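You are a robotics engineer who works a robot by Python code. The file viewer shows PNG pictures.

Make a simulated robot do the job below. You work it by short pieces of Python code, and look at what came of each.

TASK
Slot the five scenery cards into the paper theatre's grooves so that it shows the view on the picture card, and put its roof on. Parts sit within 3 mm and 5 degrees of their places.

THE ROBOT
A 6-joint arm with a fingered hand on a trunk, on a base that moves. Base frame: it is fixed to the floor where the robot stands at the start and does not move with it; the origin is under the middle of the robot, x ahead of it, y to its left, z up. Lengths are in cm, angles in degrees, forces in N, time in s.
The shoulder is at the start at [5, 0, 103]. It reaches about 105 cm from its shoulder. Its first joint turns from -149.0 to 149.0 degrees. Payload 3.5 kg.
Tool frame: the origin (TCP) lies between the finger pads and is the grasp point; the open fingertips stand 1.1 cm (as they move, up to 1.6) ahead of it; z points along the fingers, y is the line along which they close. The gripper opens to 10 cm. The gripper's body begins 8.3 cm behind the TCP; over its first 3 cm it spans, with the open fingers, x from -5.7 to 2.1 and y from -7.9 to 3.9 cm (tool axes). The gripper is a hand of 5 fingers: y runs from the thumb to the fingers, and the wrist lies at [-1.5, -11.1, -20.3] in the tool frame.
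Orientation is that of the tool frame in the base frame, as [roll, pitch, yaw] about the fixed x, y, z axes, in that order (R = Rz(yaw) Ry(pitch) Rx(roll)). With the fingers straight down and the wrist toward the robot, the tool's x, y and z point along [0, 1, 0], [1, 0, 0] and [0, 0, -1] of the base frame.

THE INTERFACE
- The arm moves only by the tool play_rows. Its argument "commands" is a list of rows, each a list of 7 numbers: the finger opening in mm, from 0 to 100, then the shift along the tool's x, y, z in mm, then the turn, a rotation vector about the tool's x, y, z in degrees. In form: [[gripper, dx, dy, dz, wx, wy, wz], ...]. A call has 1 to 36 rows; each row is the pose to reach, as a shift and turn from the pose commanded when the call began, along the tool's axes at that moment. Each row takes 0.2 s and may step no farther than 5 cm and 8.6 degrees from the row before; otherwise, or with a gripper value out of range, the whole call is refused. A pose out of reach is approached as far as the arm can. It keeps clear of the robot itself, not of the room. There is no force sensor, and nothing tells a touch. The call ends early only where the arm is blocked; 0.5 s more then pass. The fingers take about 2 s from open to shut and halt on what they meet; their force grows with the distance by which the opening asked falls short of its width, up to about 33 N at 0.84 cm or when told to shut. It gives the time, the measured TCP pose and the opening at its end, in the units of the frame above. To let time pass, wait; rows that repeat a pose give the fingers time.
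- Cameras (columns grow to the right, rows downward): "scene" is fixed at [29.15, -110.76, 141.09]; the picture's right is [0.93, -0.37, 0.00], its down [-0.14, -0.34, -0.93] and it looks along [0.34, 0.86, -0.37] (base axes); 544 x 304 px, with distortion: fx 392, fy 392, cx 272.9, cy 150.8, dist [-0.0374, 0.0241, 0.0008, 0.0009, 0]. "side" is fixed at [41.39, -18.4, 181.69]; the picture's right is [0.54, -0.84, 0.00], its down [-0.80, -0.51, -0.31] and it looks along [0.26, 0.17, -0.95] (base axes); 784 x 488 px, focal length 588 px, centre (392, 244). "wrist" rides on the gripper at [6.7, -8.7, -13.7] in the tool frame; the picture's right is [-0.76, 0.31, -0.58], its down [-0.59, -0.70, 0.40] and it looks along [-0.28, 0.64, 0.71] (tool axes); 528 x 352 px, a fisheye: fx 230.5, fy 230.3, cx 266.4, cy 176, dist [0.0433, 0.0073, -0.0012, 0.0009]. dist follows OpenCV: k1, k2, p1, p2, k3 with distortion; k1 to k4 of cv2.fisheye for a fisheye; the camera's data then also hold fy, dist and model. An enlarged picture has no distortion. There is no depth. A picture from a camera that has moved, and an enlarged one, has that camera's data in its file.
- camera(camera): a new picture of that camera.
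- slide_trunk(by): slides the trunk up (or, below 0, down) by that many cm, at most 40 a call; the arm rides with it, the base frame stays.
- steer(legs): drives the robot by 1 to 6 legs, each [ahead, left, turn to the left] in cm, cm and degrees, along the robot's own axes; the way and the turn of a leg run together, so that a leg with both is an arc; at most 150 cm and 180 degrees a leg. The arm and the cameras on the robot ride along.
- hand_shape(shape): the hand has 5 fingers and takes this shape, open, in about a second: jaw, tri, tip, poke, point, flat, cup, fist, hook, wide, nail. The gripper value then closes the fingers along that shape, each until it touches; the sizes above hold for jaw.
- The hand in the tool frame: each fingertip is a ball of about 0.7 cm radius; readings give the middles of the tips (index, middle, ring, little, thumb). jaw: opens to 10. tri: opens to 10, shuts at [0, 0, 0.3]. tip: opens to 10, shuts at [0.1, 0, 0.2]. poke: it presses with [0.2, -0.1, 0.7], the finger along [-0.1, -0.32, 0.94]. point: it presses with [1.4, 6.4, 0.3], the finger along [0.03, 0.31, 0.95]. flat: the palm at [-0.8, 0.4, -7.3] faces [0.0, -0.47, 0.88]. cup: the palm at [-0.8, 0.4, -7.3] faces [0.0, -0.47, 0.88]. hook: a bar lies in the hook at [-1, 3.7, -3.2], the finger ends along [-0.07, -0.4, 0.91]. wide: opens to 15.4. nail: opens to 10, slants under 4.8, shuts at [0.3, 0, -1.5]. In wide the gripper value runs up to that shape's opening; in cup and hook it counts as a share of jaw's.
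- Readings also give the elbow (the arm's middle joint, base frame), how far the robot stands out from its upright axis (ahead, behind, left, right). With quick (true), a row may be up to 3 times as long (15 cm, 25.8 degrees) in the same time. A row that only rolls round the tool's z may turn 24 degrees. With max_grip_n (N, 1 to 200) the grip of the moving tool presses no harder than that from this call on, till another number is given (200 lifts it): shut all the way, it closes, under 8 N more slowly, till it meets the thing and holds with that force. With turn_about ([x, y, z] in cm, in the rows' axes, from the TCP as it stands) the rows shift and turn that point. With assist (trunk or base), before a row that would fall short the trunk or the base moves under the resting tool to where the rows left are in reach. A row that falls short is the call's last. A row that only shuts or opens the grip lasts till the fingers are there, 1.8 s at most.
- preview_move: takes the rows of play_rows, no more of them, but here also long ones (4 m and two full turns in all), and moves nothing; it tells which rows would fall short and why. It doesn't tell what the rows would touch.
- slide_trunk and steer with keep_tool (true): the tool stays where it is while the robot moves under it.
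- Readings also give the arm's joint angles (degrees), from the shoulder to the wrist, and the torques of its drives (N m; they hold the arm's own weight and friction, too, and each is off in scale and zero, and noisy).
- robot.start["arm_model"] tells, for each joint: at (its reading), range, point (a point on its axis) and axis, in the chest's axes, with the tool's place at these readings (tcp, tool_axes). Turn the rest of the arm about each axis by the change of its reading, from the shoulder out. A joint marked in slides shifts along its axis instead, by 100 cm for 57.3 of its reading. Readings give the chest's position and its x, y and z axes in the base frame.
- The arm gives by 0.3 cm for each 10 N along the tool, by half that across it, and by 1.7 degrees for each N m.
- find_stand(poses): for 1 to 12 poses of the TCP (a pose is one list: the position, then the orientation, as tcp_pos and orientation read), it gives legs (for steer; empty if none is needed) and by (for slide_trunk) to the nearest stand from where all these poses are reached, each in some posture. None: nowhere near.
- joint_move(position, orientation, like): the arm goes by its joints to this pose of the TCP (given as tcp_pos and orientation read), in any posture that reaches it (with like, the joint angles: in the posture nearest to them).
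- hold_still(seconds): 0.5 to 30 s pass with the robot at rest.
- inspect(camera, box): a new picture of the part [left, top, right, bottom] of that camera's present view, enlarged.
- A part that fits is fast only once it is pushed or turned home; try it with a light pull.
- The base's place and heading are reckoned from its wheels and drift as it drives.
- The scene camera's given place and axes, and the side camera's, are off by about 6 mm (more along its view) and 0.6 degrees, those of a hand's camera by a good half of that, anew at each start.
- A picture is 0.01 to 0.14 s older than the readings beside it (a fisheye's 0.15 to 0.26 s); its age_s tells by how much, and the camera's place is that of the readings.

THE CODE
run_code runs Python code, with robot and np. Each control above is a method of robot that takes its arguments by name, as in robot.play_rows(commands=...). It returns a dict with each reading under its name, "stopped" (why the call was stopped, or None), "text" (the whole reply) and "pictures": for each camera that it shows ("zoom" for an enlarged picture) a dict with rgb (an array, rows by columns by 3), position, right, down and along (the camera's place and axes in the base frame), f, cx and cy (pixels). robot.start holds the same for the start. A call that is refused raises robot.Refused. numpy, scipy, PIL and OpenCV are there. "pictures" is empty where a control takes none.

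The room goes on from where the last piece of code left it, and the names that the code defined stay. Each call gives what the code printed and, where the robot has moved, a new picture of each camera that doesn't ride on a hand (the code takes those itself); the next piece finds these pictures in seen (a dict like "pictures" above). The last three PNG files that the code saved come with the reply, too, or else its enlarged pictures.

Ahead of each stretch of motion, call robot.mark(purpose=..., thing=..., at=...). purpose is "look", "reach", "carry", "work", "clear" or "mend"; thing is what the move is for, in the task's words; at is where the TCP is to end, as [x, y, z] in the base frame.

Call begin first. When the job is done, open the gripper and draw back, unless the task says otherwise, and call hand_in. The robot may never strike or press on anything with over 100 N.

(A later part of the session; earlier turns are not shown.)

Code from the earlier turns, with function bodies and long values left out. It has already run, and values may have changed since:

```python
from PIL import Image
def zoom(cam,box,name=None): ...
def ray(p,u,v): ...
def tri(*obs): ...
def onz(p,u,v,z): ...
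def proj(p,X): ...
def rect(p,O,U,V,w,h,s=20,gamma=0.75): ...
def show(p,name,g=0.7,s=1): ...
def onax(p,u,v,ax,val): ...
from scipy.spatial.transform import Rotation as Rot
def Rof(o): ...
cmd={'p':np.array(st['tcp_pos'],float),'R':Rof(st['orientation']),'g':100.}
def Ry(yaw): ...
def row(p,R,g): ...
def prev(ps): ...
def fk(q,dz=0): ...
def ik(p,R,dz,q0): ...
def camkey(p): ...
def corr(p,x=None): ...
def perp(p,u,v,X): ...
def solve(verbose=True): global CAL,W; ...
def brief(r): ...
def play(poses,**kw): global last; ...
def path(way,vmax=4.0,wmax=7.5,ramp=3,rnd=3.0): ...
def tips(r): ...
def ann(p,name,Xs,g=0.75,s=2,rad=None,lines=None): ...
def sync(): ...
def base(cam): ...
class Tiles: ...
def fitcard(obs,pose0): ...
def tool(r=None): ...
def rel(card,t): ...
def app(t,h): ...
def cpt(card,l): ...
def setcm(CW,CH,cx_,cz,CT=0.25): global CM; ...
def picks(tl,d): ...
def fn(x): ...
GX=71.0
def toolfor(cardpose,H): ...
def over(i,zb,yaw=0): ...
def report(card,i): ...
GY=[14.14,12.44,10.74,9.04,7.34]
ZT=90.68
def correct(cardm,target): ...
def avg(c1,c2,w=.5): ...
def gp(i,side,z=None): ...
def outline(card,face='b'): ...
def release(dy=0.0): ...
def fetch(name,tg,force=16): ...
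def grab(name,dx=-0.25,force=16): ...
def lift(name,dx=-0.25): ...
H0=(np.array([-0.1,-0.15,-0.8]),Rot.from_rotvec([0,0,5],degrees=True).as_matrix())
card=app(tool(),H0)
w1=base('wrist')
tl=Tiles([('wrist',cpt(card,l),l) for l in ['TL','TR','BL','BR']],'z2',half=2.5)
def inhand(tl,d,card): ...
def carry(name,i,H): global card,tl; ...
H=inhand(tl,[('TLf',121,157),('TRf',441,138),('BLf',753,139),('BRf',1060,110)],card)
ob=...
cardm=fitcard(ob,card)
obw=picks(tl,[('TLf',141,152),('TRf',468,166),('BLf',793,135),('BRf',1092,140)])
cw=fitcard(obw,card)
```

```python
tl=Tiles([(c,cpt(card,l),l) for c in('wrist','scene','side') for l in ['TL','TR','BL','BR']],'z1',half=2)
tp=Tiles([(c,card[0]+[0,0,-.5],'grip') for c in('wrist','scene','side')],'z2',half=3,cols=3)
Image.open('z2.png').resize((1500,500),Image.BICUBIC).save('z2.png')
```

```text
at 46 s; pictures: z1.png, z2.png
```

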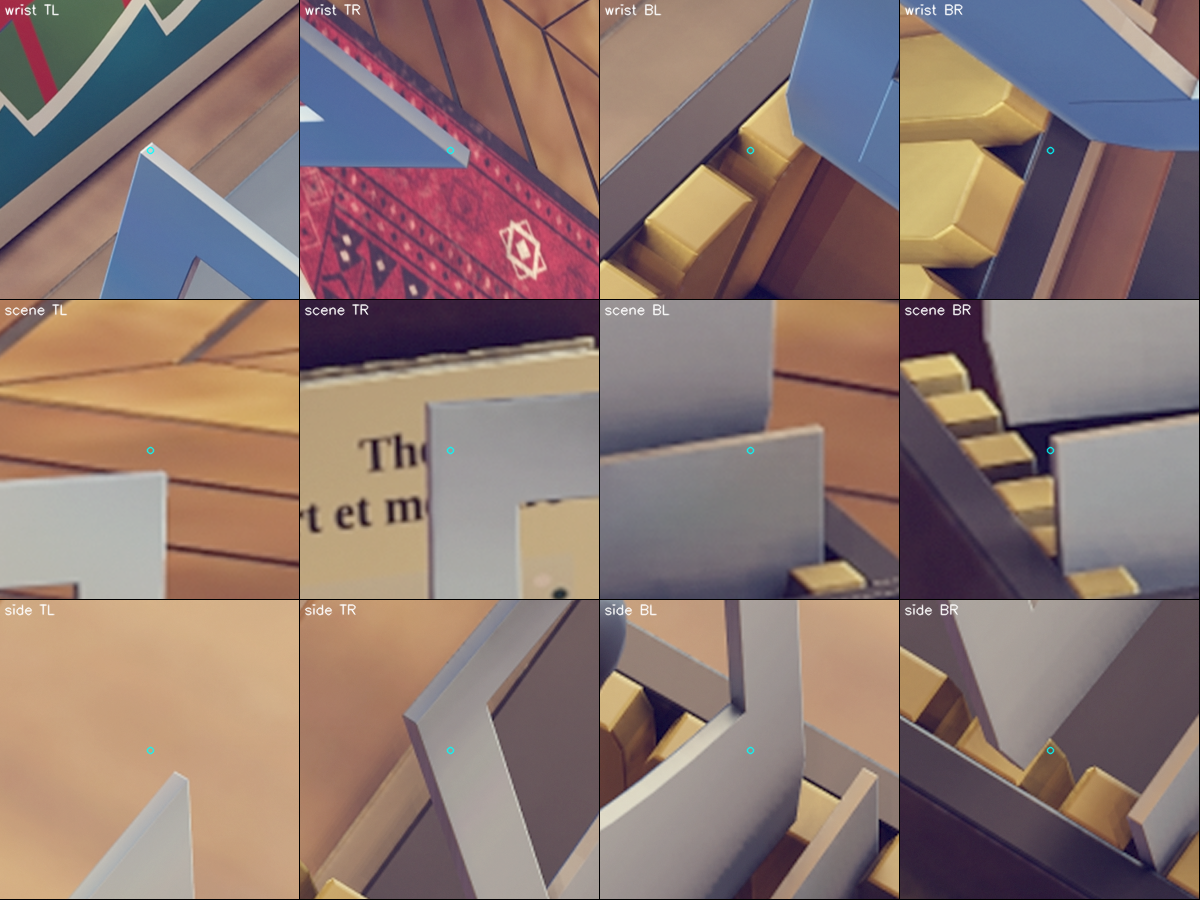

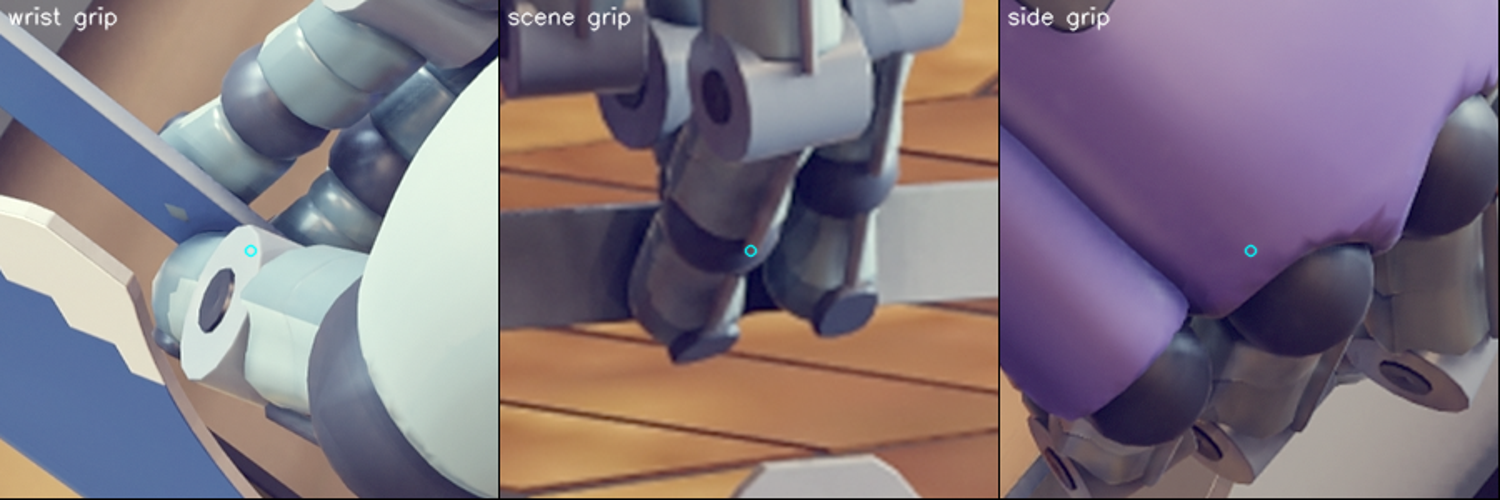

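```python
r=robot.hold_still(seconds=0.8);last=r;brief(r);print(r['fingertips'])
tl=Tiles([(c,cpt(card,l),l) for c in('wrist','scene','side') for l in ['TL','TR','BL','BR']],'z1',half=2)
```

```text
t 46.8 tcp [71.03, 8.87, 102.8] [-177.6, -0.7, 3.8] grip 0.0 stopped None q [-17.1, 96.3, 0.0, 9.8, -34.8, -101.5, 98.1]
[[0.8, 0.57, 0.17], [-0.95, 0.41, 0.36], [-2.27, -1.92, -5.52], [-3.17, -1.69, -6.29], [-0.03, -0.58, 0.34]]
at 47 s; pictures: scene, side, z1.png
```

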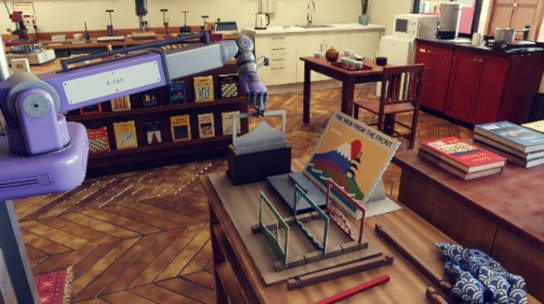

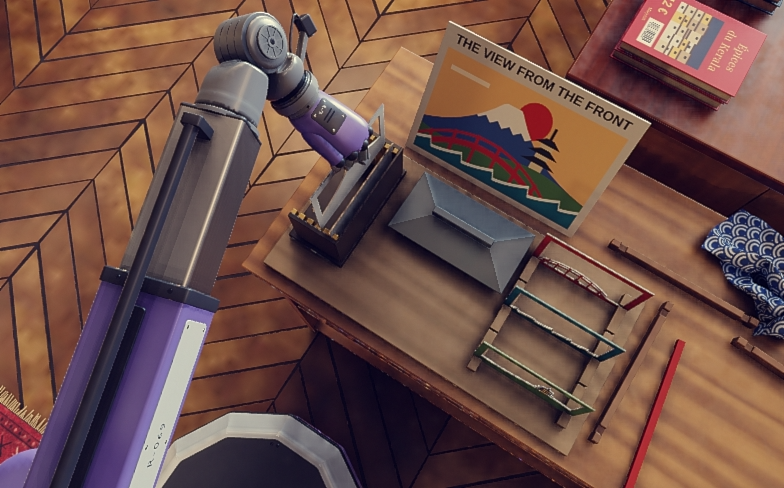

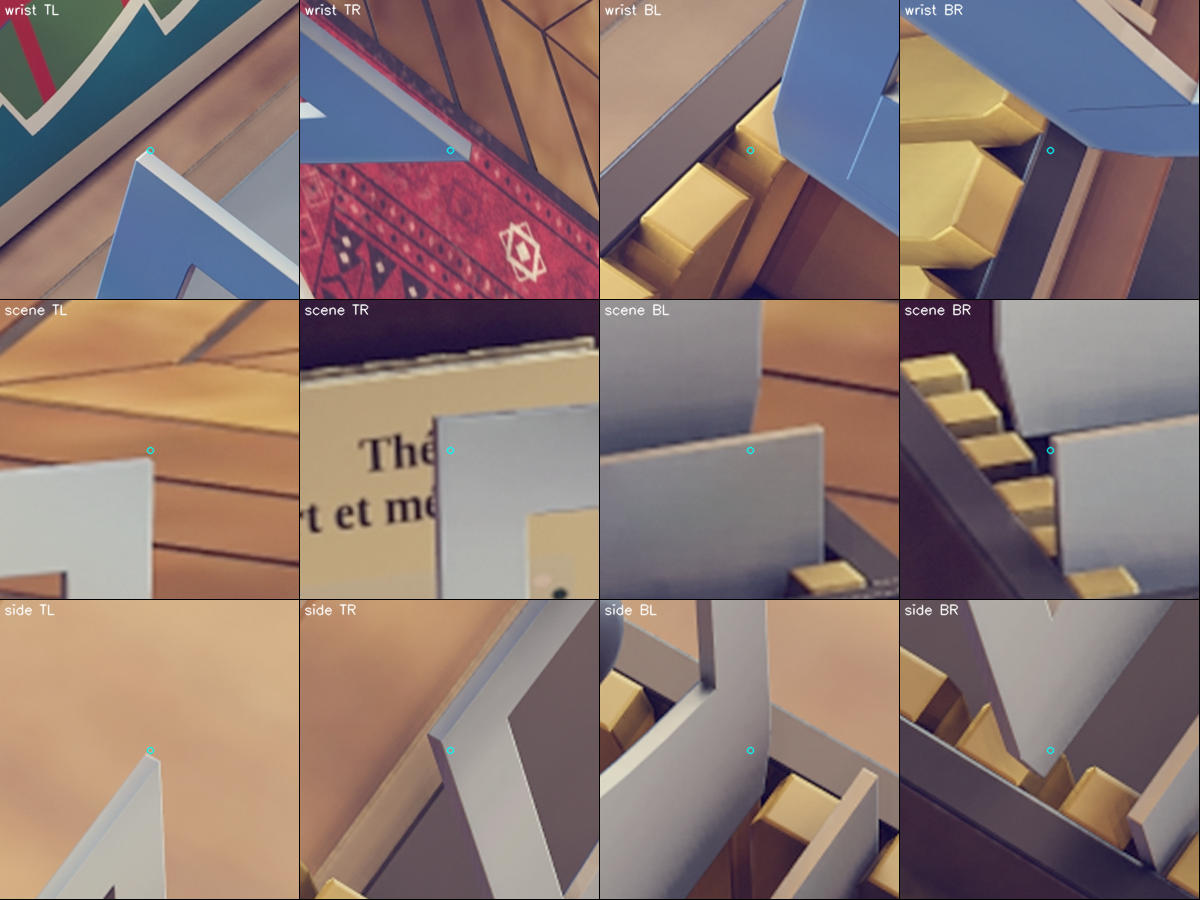

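```python
def both(i,df,dw):
    global cardm,cw
    cardm=fitcard(picks(tl,df),card);report(cardm,i);rel(cardm,tool())
    cw=fitcard(picks(tl,dw),card);report(cw,i);rel(cw,tool())
both(3,[('TLb',153,461),('TRb',438,419),('BRb',1019,437),('TLf',147,754),('TLb',160,762),('TRf',428,735),('TRb',441,742),('BLb',762,804),('BRb',1047,777)],[('TLf',137,159),('TRf',470,160),('BLf',780,154),('BRf',1090,147)])
print([(p['age_s']) for p,l in tl.t])
```

```text
res [0.06 0.06 0.09 0.08 0.07 0.02 0.01 0.07 0.02]
TL [ 80.36   8.96 103.27]
TR [ 61.47   9.16 103.84]
BL [79.75  8.63 91.49]
BR [61.36  8.83 92.04]
bottom mid err [-0.45 -0.31  1.08] rot [-1.62  1.74 -0.59]
in hand [-0.1  -0.23 -0.75] [-3.99 -2.4   4.43]
res [0.   0.01 0.01 0.01]
TL [ 80.51   9.06 103.24]
TR [ 61.62   9.11 103.82]
BL [79.9   8.69 91.46]
BR [61.51  8.74 92.03]
bottom mid err [-0.3  -0.32  1.06] rot [-1.81  1.76 -0.12]
in hand [ 0.06 -0.25 -0.72] [-4.17 -2.43  3.96]
[0.248, 0.248, 0.248, 0.248, 0.107, 0.107, 0.107, 0.107, 0.08, 0.08, 0.08, 0.08]
at 47 s; pictures: none, as the robot has not moved
```

```python
def align(name,i,zb=91.05,w=0.15,n=3):
    global H,card,tl
    cm=avg(cardm,cw,w);H=rel(cm,(cmd['p'],cmd['R']))
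    p1,R1=toolfor(over(i,zb),H);p0,R0=cmd['p'].copy(),cmd['R']
    robot.mark(purpose='carry',thing=name,at=list(map(float,p1)))
    r=play([avg((p0,R0),(p1,R1),(k+1)/n)+(0,) for k in range(n)]);print(r['fingertips'])
    card=app((cmd['p'],cmd['R']),H)
    tl=Tiles([(c,cpt(card,l),l) for c in('wrist','scene','side') for l in ['TL','TR','BL','BR']],'z1',half=2)
align('mountain scenery card',3)
```

```text
in hand [ 0.02 -0.23 -0.82] [-3.99 -2.41  4.37]
t 47.7 tcp [71.04, 8.89, 102.17] [-175.9, -2.4, 4.1] grip 0.0 stopped None q [-16.6, 96.0, 0.0, 9.3, -33.2, -99.1, 99.0]
[[0.8, 0.57, 0.17], [-0.95, 0.41, 0.36], [-2.27, -1.92, -5.52], [-3.17, -1.69, -6.29], [-0.03, -0.58, 0.34]]
at 48 s; pictures: scene, side, z1.png
```

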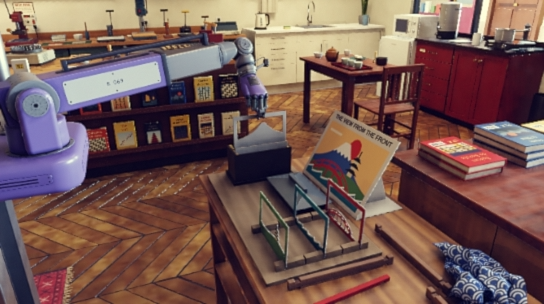

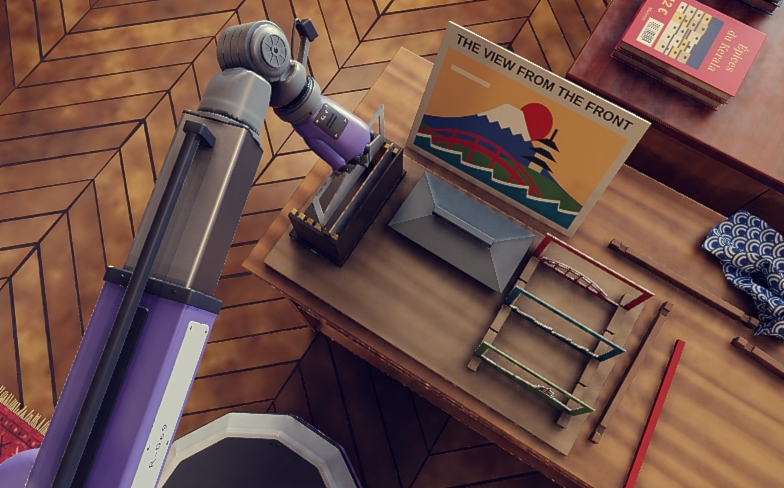

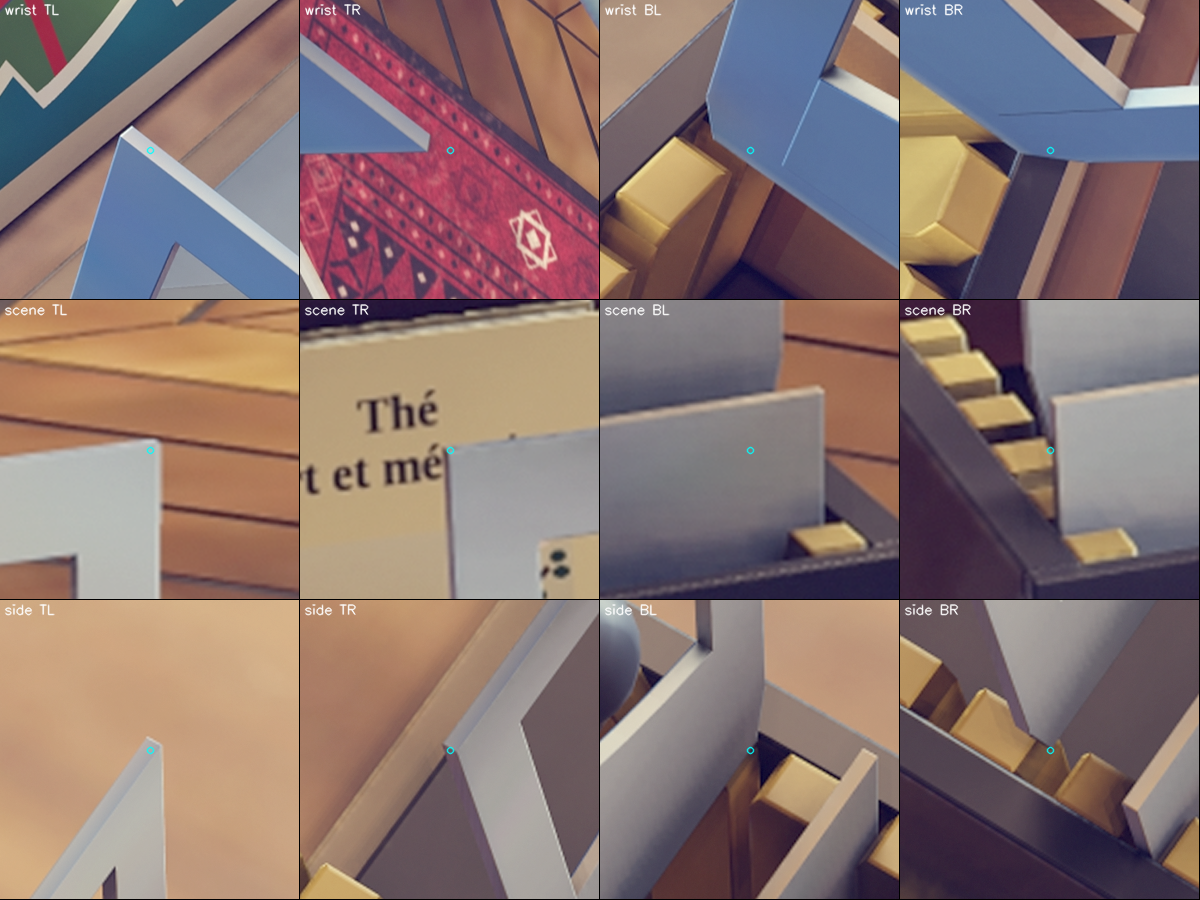

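```python
both(3,[('TLb',161,441),('TRb',450,452),('TLf',149,737),('TLb',161,745),('TRf',443,744),('TRb',455,752),('BLb',757,738),('BRb',1049,748)],[('TLf',120,135),('TRf',429,151),('BLf',712,137),('BRf',1023,153)])
def enter(name,i,w=0.15,zb=88.9):
    global H,card,tl
    cm=avg(cardm,cw,w);H=rel(cm,(cmd['p'],cmd['R']))
    z0=(cpt(cm,'BL')[2]+cpt(cm,'BR')[2])/2
    p1,R1=toolfor(over(i,max(z0-0.35,90.95)),H);p2,R2=toolfor(over(i,zb),H)
    robot.mark(purpose='carry',thing=name,at=list(map(float,p2)))
    r=play([(p1,R1,0)]+[(p1+(p2-p1)*t,R1,0) for t in (0.15,0.35,0.6,0.85,1)]);print(r['fingertips'])
    card=app((cmd['p'],cmd['R']),H)
    tl=Tiles([('scene',cpt(card,l),l) for l in ['TL','TR']]+[('side',cpt(card,l),l) for l in ['TL','TR']]+[('wrist',gp(i,1),'L'),('wrist',gp(i,-1),'R'),('side',gp(i,1),'L'),('side',gp(i,-1),'R')],'z1',half=2)
e_=(cpt(cardm,'BL')+cpt(cardm,'BR'))/2-[GX,GY[3],ZT]
if abs(e_[0])<.45 and abs(e_[1])<.3: enter('mountain scenery card',3)
```

```text
res [0.06 0.05 0.05 0.05 0.01 0.02 0.02 0.09]
TL [ 80.47   8.98 103.02]
TR [ 61.57   9.06 102.87]
BL [80.31  9.11 91.22]
BR [61.91  9.19 91.07]
bottom mid err [0.11 0.11 0.47] rot [ 0.63 -0.46 -0.24]
in hand [ 0.02 -0.19 -0.76] [-3.57 -1.76  4.41]
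res [0.02 0.02 0.03 0.03]
TL [ 80.82   9.08 102.96]
TR [ 61.92   9.15 102.89]
BL [80.62  9.11 91.16]
BR [62.22  9.17 91.09]
bottom mid err [0.42 0.1  0.44] rot [ 0.13 -0.21 -0.2 ]
in hand [ 0.38 -0.25 -0.72] [-4.07 -2.03  4.38]
in hand [ 0.09 -0.23 -0.91] [-3.45 -1.97  4.6 ]
t 49.9 tcp [70.96, 8.89, 99.87] [-176.3, -2.3, 4.5] grip 0.0 stopped None q [-16.7, 94.0, 0.0, 9.2, -33.6, -97.5, 99.6]
[[0.8, 0.57, 0.17], [-0.95, 0.41, 0.36], [-2.27, -1.92, -5.52], [-3.17, -1.69, -6.29], [-0.03, -0.58, 0.34]]
at 50 s; pictures: scene, side, z1.png
```

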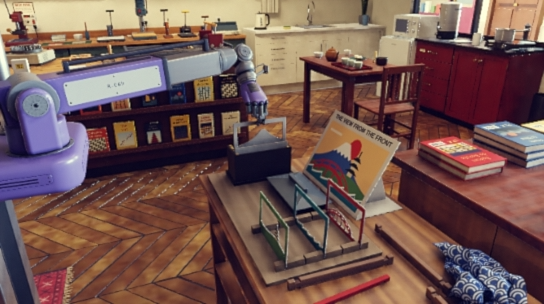

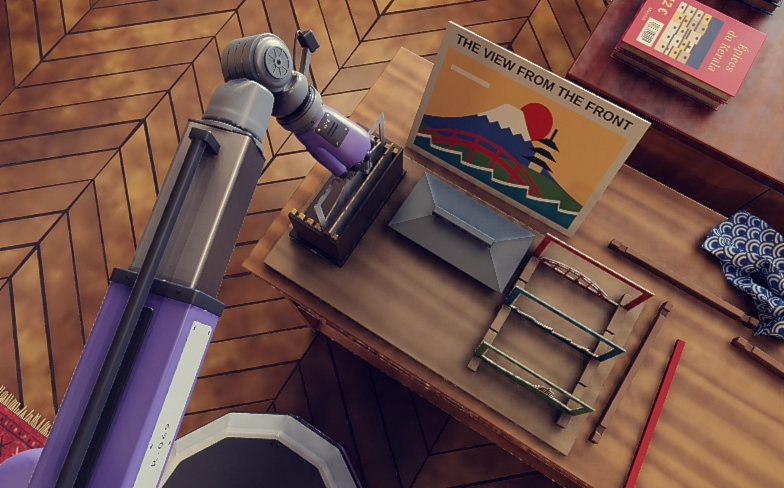

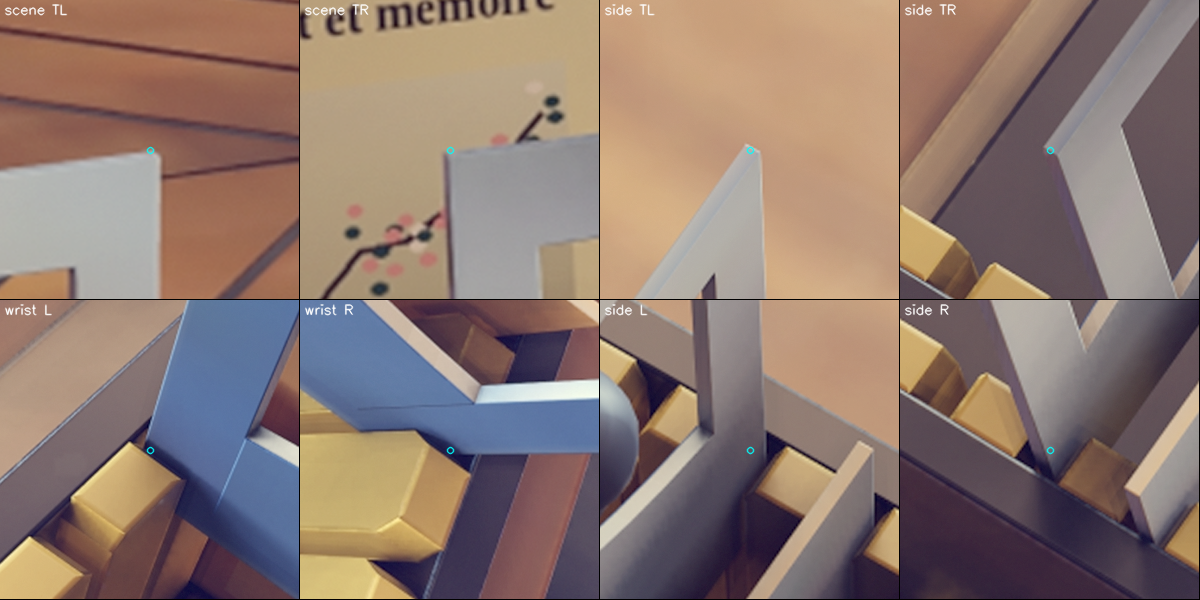

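```python
def slide(name,ztcp,dy=0,dx=0):
    global card,tl
    p3=np.array([cmd['p'][0]+dx,cmd['p'][1]+dy,ztcp])
    robot.mark(purpose='carry',thing=name,at=list(map(float,p3)))
    r=play(path([(p3,cmd['R'],0)],vmax=1.6,ramp=2));print(r['fingertips'],r['joint torques'])
    card=app((cmd['p'],cmd['R']),H)
    tl=Tiles([('scene',cpt(card,l),l) for l in ['TL','TR']]+[('side',cpt(card,l),l) for l in ['TL','TR']]+[('wrist',cpt(card,'BL'),'BL'),('wrist',cpt(card,'BR'),'BR'),('scene',tips(last)[1],'tip'),('wrist',tips(last)[0],'tip')],'z1',half=2.5)
slide('mountain scenery card',92.75)
```

```text
t 51.8 tcp [70.95, 8.9, 92.93] [-176.5, -2.3, 4.6] grip 0.0 stopped None q [-16.7, 87.6, 0.0, 9.2, -33.3, -92.2, 103.1]
[[0.8, 0.57, 0.17], [-0.95, 0.41, 0.36], [-2.27, -1.92, -5.52], [-3.17, -1.69, -6.29], [-0.03, -0.58, 0.34]] [1.78, 15.33, -1.82, -1.09, -0.62, 0.21, -0.1]
at 52 s; pictures: scene, side, z1.png
```

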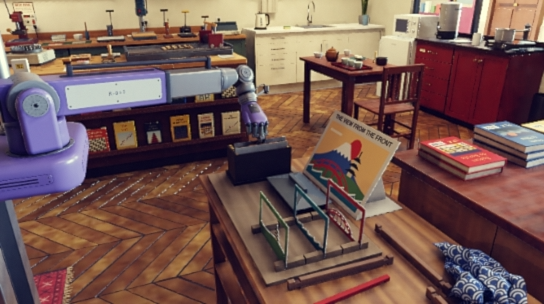

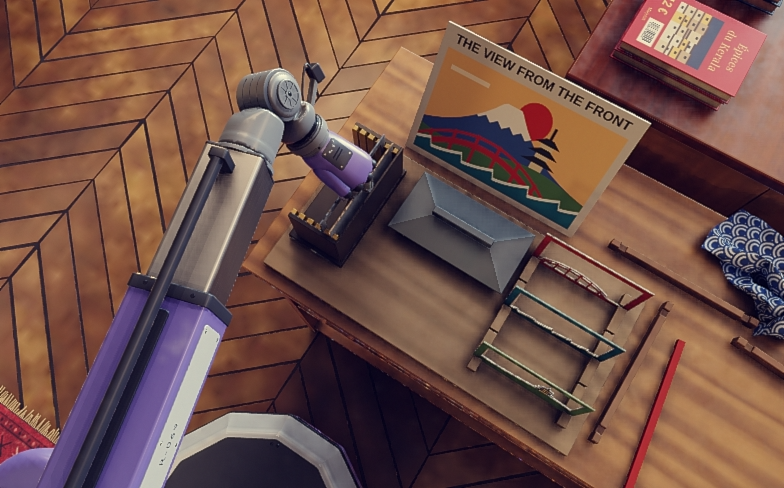

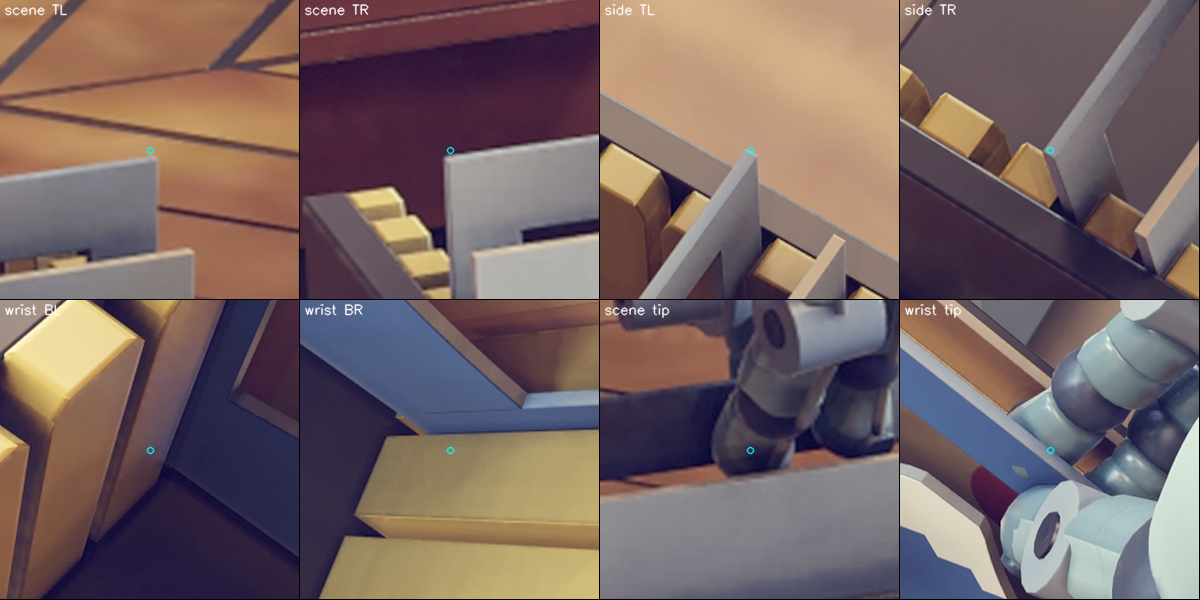

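```python
def release(name):
    p=cmd['p']+[0,0.12,0.12];R=cmd['R']
    robot.mark(purpose='clear',thing=name,at=list(map(float,p)))
    r=play([(p,R,7)]*3);print(r['fingertips']);return r
def fetch(name,tg):
    p=cmd['p'].copy();R=cmd['R'];tg=np.array(tg,float)
    robot.mark(purpose='reach',thing=name,at=list(map(float,tg)))
    ps=path([(p+[0,0,5.5],R,9),(tg+[0,0,7.5],Ry(90),16),(tg,Ry(90),16)],vmax=4.2,wmax=8.0,ramp=4,rnd=4.0)
    print(len(ps));return play(ps,max_grip_n=25)
def seated(i,extra=[]):
    return Tiles([('scene',np.array([GX+s*9.45,GY[i],92.43]),'T') for s in (1,-1)]+[('side',np.array([GX+s*9.45,GY[i],92.43]),'T') for s in (1,-1)]+extra,'z1',half=2.5)
r=release('mountain scenery card')
tl=seated(3)
```

```text
t 52.8 tcp [71.01, 9.0, 92.84] [-176.4, -2.3, 4.6] grip 0.92 stopped None q [-16.8, 87.7, 0.0, 9.3, -33.3, -92.3, 103.1]
[[0.9, 1.19, 0.39], [-0.88, 0.86, 0.36], [-2.27, -1.92, -5.52], [-3.21, -1.69, -6.22], [-0.04, -1.13, 0.31]]
at 53 s; pictures: scene, side, z1.png
```

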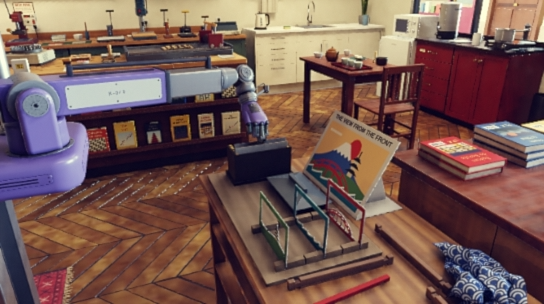

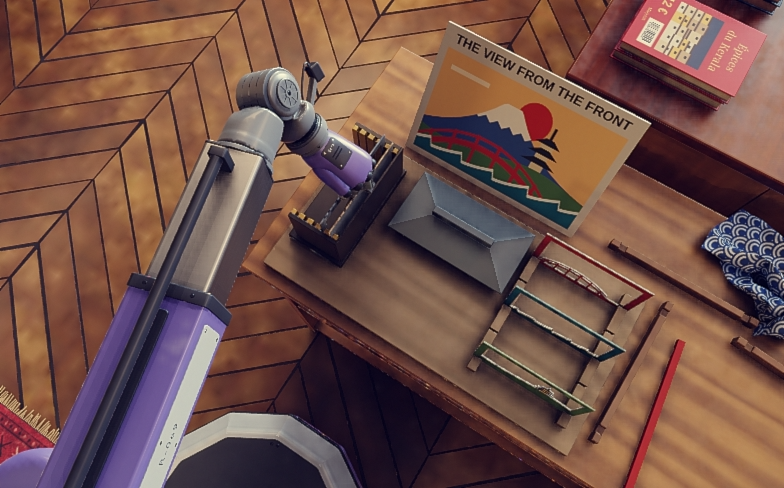

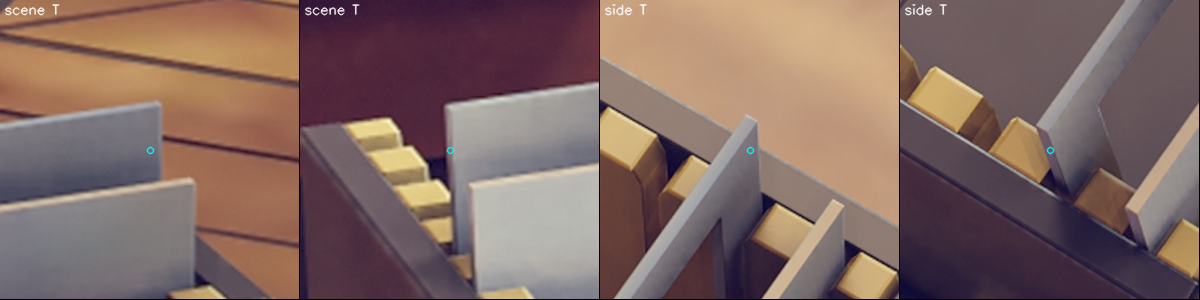

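```python
p=cmd['p'].copy();R=cmd['R']
robot.mark(purpose='clear',thing='mountain scenery card',at=list(map(float,p+[0,-0.1,2.2])))
r=play([(p+[0,-0.1,0.25],R,10),(p+[0,-0.12,0.6],R,14),(p+[0,-0.12,1.2],R,16),(p+[0,-0.12,2.2],R,16)]);print(r['fingertips'])
tl=seated(3)
```

```text
t 54.1 tcp [70.99, 8.84, 95.19] [-176.4, -2.2, 4.6] grip 1.57 stopped None q [-16.7, 89.7, 0.0, 9.2, -33.3, -93.9, 101.9]
[[0.82, 1.54, 0.36], [-0.83, 1.56, 0.41], [-2.42, -1.6, -4.15], [-3.36, -1.59, -4.89], [-0.04, -1.6, 0.31]]
at 54 s; pictures: scene, side, z1.png
```

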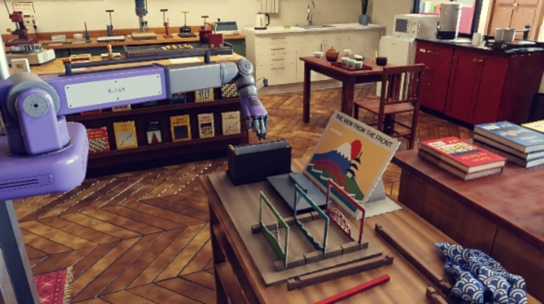

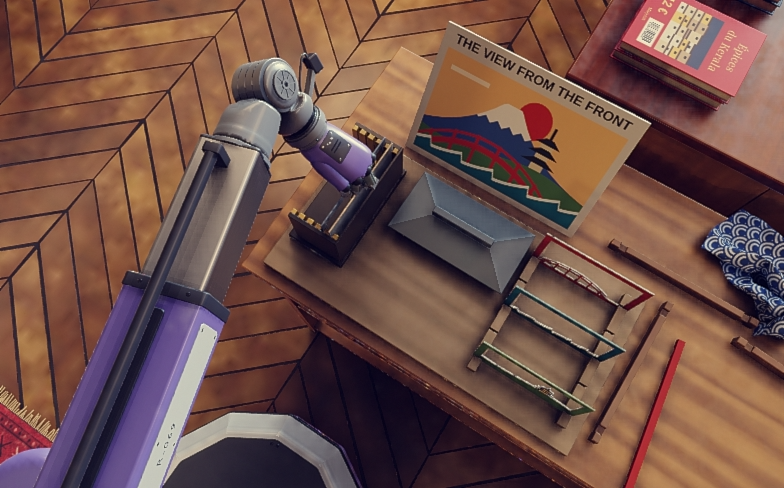

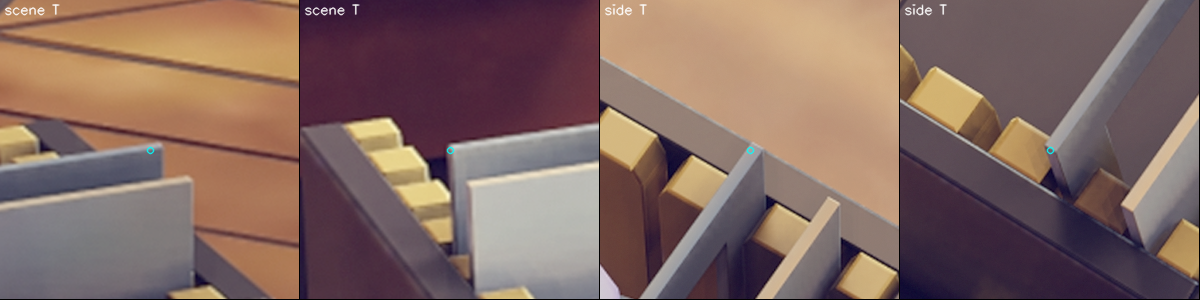

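```python
def fetch(name,tg,up=3.2):
    p=cmd['p'].copy();R=cmd['R'];tg=np.array(tg,float)
    robot.mark(purpose='reach',thing=name,at=list(map(float,tg)))
    ps=path([(p+[0,-2,up],R,16),(tg+[0,0,7.0],Ry(90),16),(tg,Ry(90),16)],vmax=4.2,wmax=8.0,ramp=4,rnd=4.0)
    print(len(ps));return play(ps,max_grip_n=25)
def pinch():
    p0=cmd['p'].copy();R=cmd['R']
    r=play([(p0,R,0)]*3,max_grip_n=25);print(r['fingertips']);return r
def firm(r):
    ft=np.array(r['fingertips']);return max(ft[0,1],ft[1,1])-ft[4,1]<1.45
def hang():
    global card,tl
    card=app(tool(),H0)
    tl=Tiles([('wrist',cpt(card,l),l) for l in ['TL','TR','BL','BR']],'z2',half=2.5)
gc=(W['gL']+W['gR'])/2
r=fetch('hill scenery card',[gc[0]+0.05,gc[1],90.85])
tl=Tiles([('wrist',W['gL'],'L'),('wrist',W['gR'],'R'),('scene',gc,'tip'),('wrist',gc,'tip')],'z1',half=2.5)
if np.linalg.norm(np.array(r['tcp_pos'])-cmd['p'])<0.35:
    r=pinch()
    if firm(r):
        lift('hill scenery card',dx=-0.4);hang()
```

```text
17
t 58.1 tcp [59.66, -31.94, 90.8] [-179.8, -0.2, 90.0] grip 1.56 stopped None q [38.4, 84.1, 0.0, 3.5, 27.2, -56.3, -48.0]
t 59.8 tcp [59.67, -31.94, 90.81] [-179.8, -0.2, 90.1] grip 0.02 stopped None q [38.4, 84.1, 0.0, 3.5, 27.2, -56.3, -48.0]
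[[0.57, 0.63, 0.16], [-0.75, 0.67, 0.35], [-2.33, -1.8, -4.7], [-3.23, -1.64, -5.51], [0.01, -0.45, 0.18]]
t 62.3 tcp [59.47, -31.86, 105.18] [-179.8, -0.2, 90.0] grip 0.02 stopped None q [38.7, 99.4, 0.0, 3.5, 24.0, -70.2, -40.8]
[[0.57, 0.63, 0.19], [-0.83, 0.63, 0.29], [-2.28, -1.88, -5.65], [-3.23, -1.67, -6.28], [-0.05, -0.51, 0.2]]
at 62 s; pictures: scene, side, z1.png, z2.png
```

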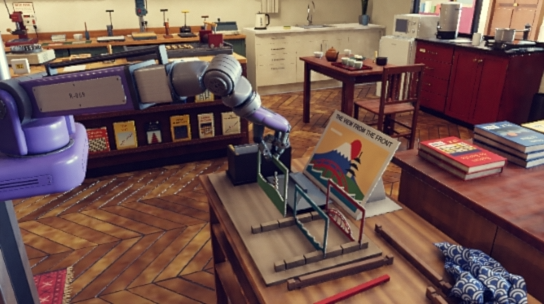

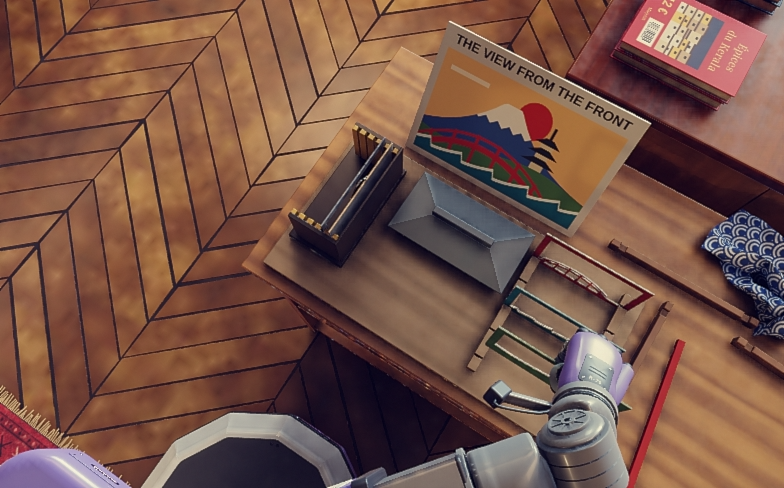

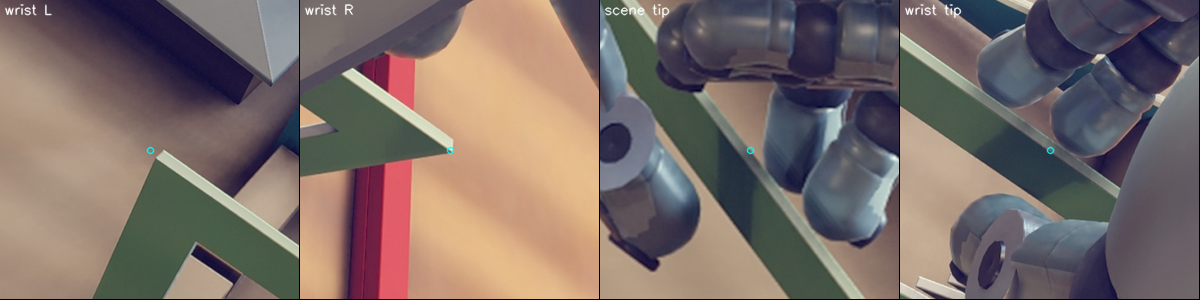

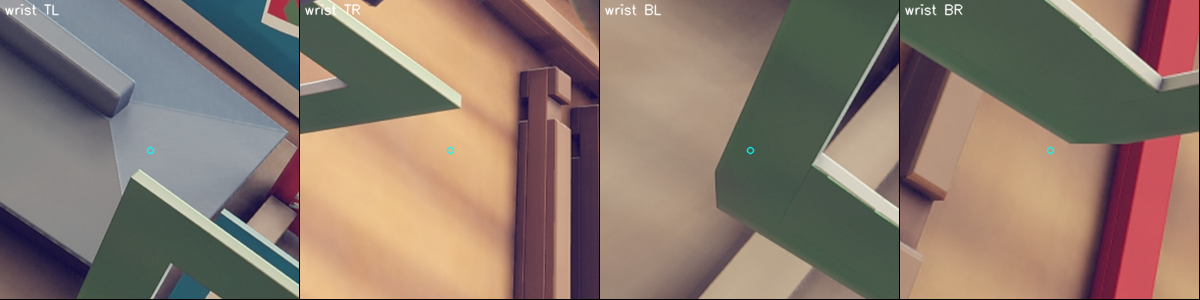

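```python
H=inhand(tl,[('TLf',131,178),('TRf',461,107),('BLf',716,206),('BRf',1070,142)],card)
carry('hill scenery card',2,H)
```

```text
res [0.02 0.01 0.03 0.02]
in hand [-0.2   0.07 -0.75] [ 2.39 -0.66  1.01]
17 [ 71.28  10.73 102.69] [177.25  -0.44   1.01]
t 66.4 tcp [71.18, 10.86, 102.74] [177.4, -0.1, 1.0] grip 0.29 stopped None q [-19.8, 95.3, 0.0, 10.9, -39.0, -105.4, 101.9]
[[0.93, 0.58, 0.2], [-0.86, 0.58, 0.3], [-2.28, -1.96, -5.48], [-3.23, -1.67, -6.28], [-0.05, -0.51, 0.2]]
at 66 s; pictures: scene, side, z1.png
```

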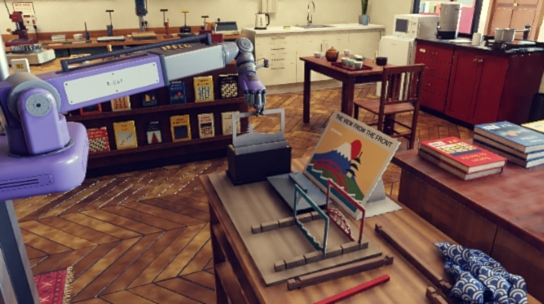

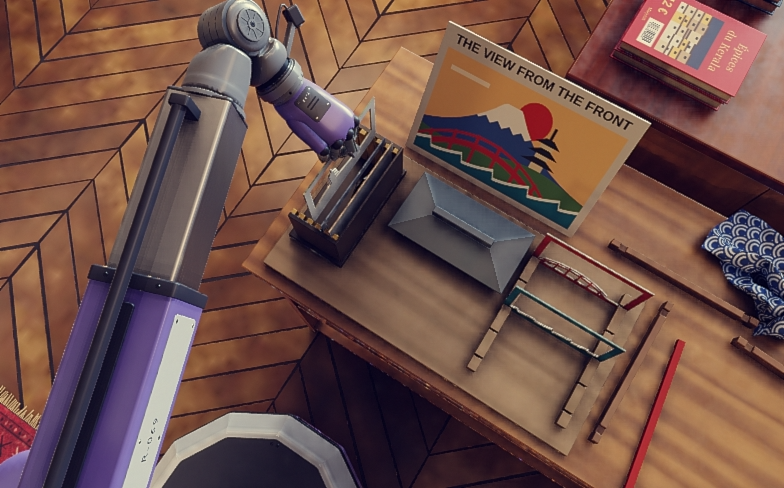

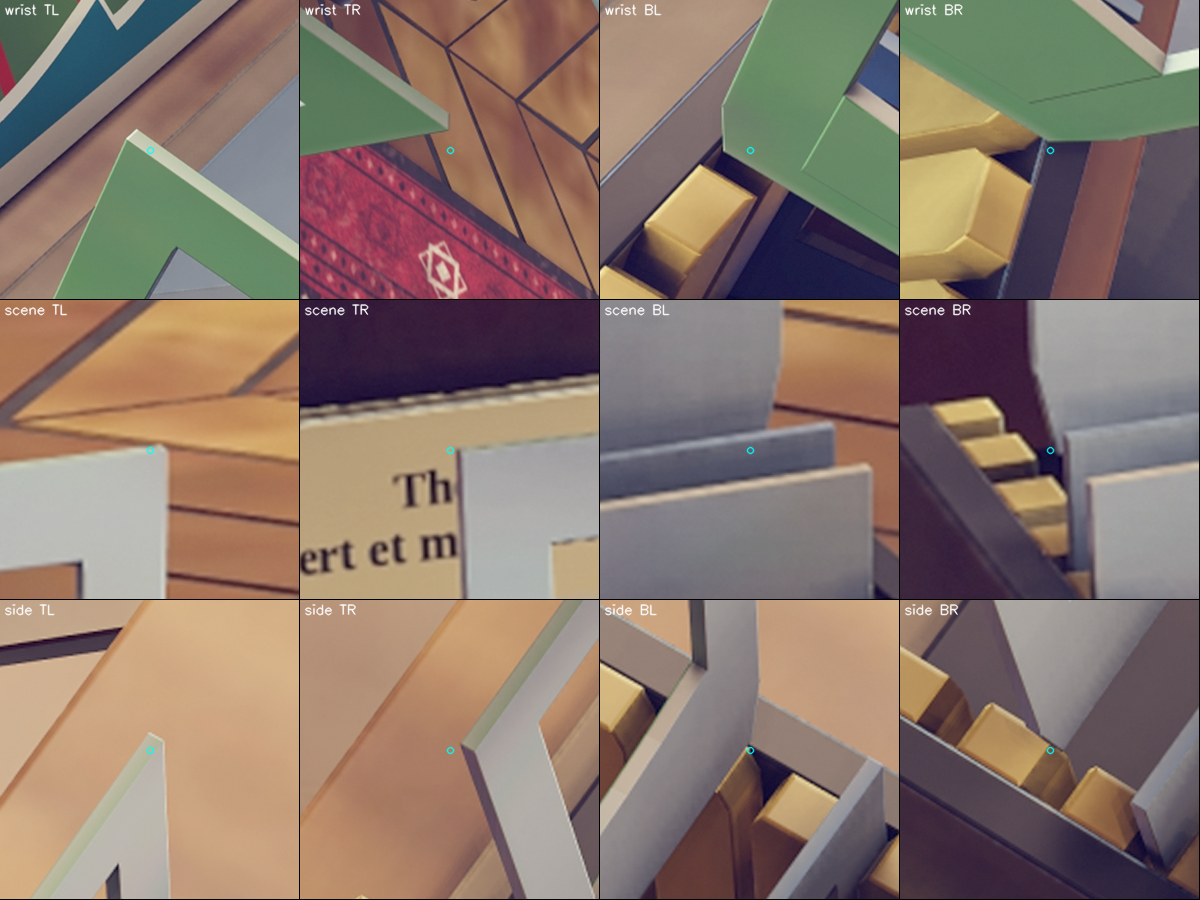

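```python
both(2,[('TLb',167,450),('TRb',463,452),('TLf',150,733),('TLb',163,741),('TRf',461,745),('TRb',474,753),('BLb',752,740),('SLb',759,681),('BRb',1062,752)],[('TLf',126,139),('TRf',448,129),('BLf',723,150),('BRf',1052,141)])
def good(i):
    e_=(cpt(cardm,'BL')+cpt(cardm,'BR'))/2-[GX,GY[i],ZT]
    dr=Rot.from_matrix(cardm[1]@cw[1].T).as_rotvec(degrees=True);print(e_,dr)
    return abs(e_[0])<.45 and abs(e_[1])<.3 and np.abs(dr).max()<1.0
if good(2): enter('hill scenery card',2)
```

```text
res [0.05 0.06 0.06 0.05 0.01 0.02 0.01 0.02 0.07]
TL [ 80.59  10.74 103.43]
TR [ 61.69  10.53 103.45]
BL [80.32 10.91 91.64]
BR [61.93 10.7  91.66]
bottom mid err [0.13 0.07 0.97] rot [0.81 0.07 0.64]
in hand [-0.04  0.25 -0.69] [ 3.41 -0.17  0.36]
res [0.02 0.03 0.03 0.04]
TL [ 80.75  10.77 103.48]
TR [ 61.86  10.53 103.63]
BL [80.41 10.85 91.68]
BR [62.01 10.61 91.83]
bottom mid err [ 0.21 -0.01  1.08] rot [0.39 0.46 0.73]
in hand [ 0.12  0.25 -0.81] [ 3.   -0.56  0.26]
[0.13 0.07 0.97] [ 0.42 -0.39 -0.1 ]
in hand [-0.11  0.13 -0.77] [ 3.49 -0.57  0.35]
t 67.8 tcp [71.01, 10.98, 99.96] [176.5, -0.3, 0.5] grip 0.29 stopped None q [-20.2, 92.8, 0.0, 10.9, -39.3, -103.9, 104.1]
[[0.93, 0.58, 0.2], [-1.0, 0.53, 0.31], [-2.28, -1.96, -5.48], [-3.23, -1.67, -6.28], [-0.05, -0.51, 0.2]]
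at 68 s; pictures: scene, side, z1.png
```

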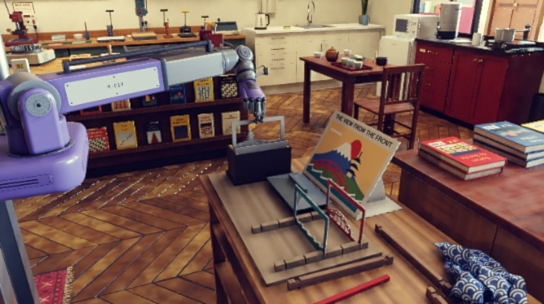

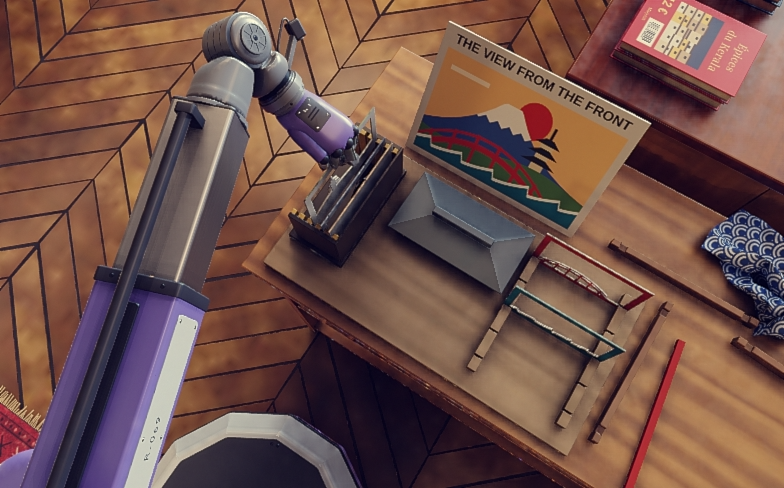

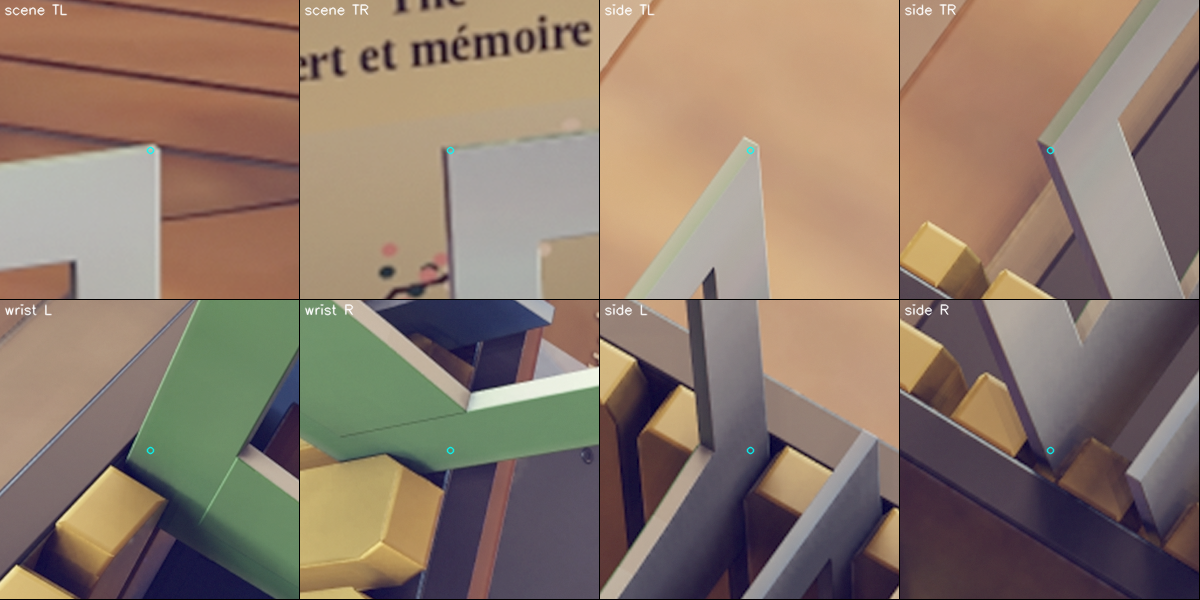

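```python
slide('hill scenery card',92.8,dy=-0.06,dx=-0.03)
def letgo(name,dy=0.0):
    p=cmd['p'].copy();R=cmd['R']
    robot.mark(purpose='clear',thing=name,at=list(map(float,p+[0,dy,2.4])))
    r=play([(p,R,7),(p+[0,dy,0.15],R,9),(p+[0,dy,0.4],R,12),(p+[0,dy,0.8],R,15),(p+[0,dy,1.5],R,16),(p+[0,dy,2.4],R,16)]);print(r['fingertips'])
import shutil;shutil.copy('z1.png','z0.png')
if np.linalg.norm(np.array(last['tcp_pos'])-cmd['p'])<0.35 and not last['stopped']:
    letgo('hill scenery card',dy=-0.05);tl=seated(2)
```

```text
t 69.6 tcp [71.13, 10.82, 92.84] [176.5, -0.3, 0.5] grip 0.03 stopped None q [-20.1, 86.7, 0.0, 10.9, -38.5, -99.1, 107.9]
[[0.83, 0.61, 0.21], [-0.97, 0.59, 0.3], [-2.28, -1.96, -5.48], [-3.23, -1.67, -6.28], [-0.05, -0.51, 0.2]] [1.04, 16.77, -1.63, -1.3, -0.52, -0.08, -0.01]
t 71.8 tcp [71.19, 10.76, 95.31] [176.7, -0.3, 0.4] grip 1.45 stopped None q [-20.0, 88.7, 0.0, 10.8, -38.7, -100.7, 106.6]
[[0.9, 1.54, 0.41], [-0.95, 1.52, 0.48], [-2.26, -1.74, -4.13], [-3.27, -1.56, -4.92], [0.06, -1.52, 0.36]]
at 72 s; pictures: scene, side, z0.png, z1.png
```

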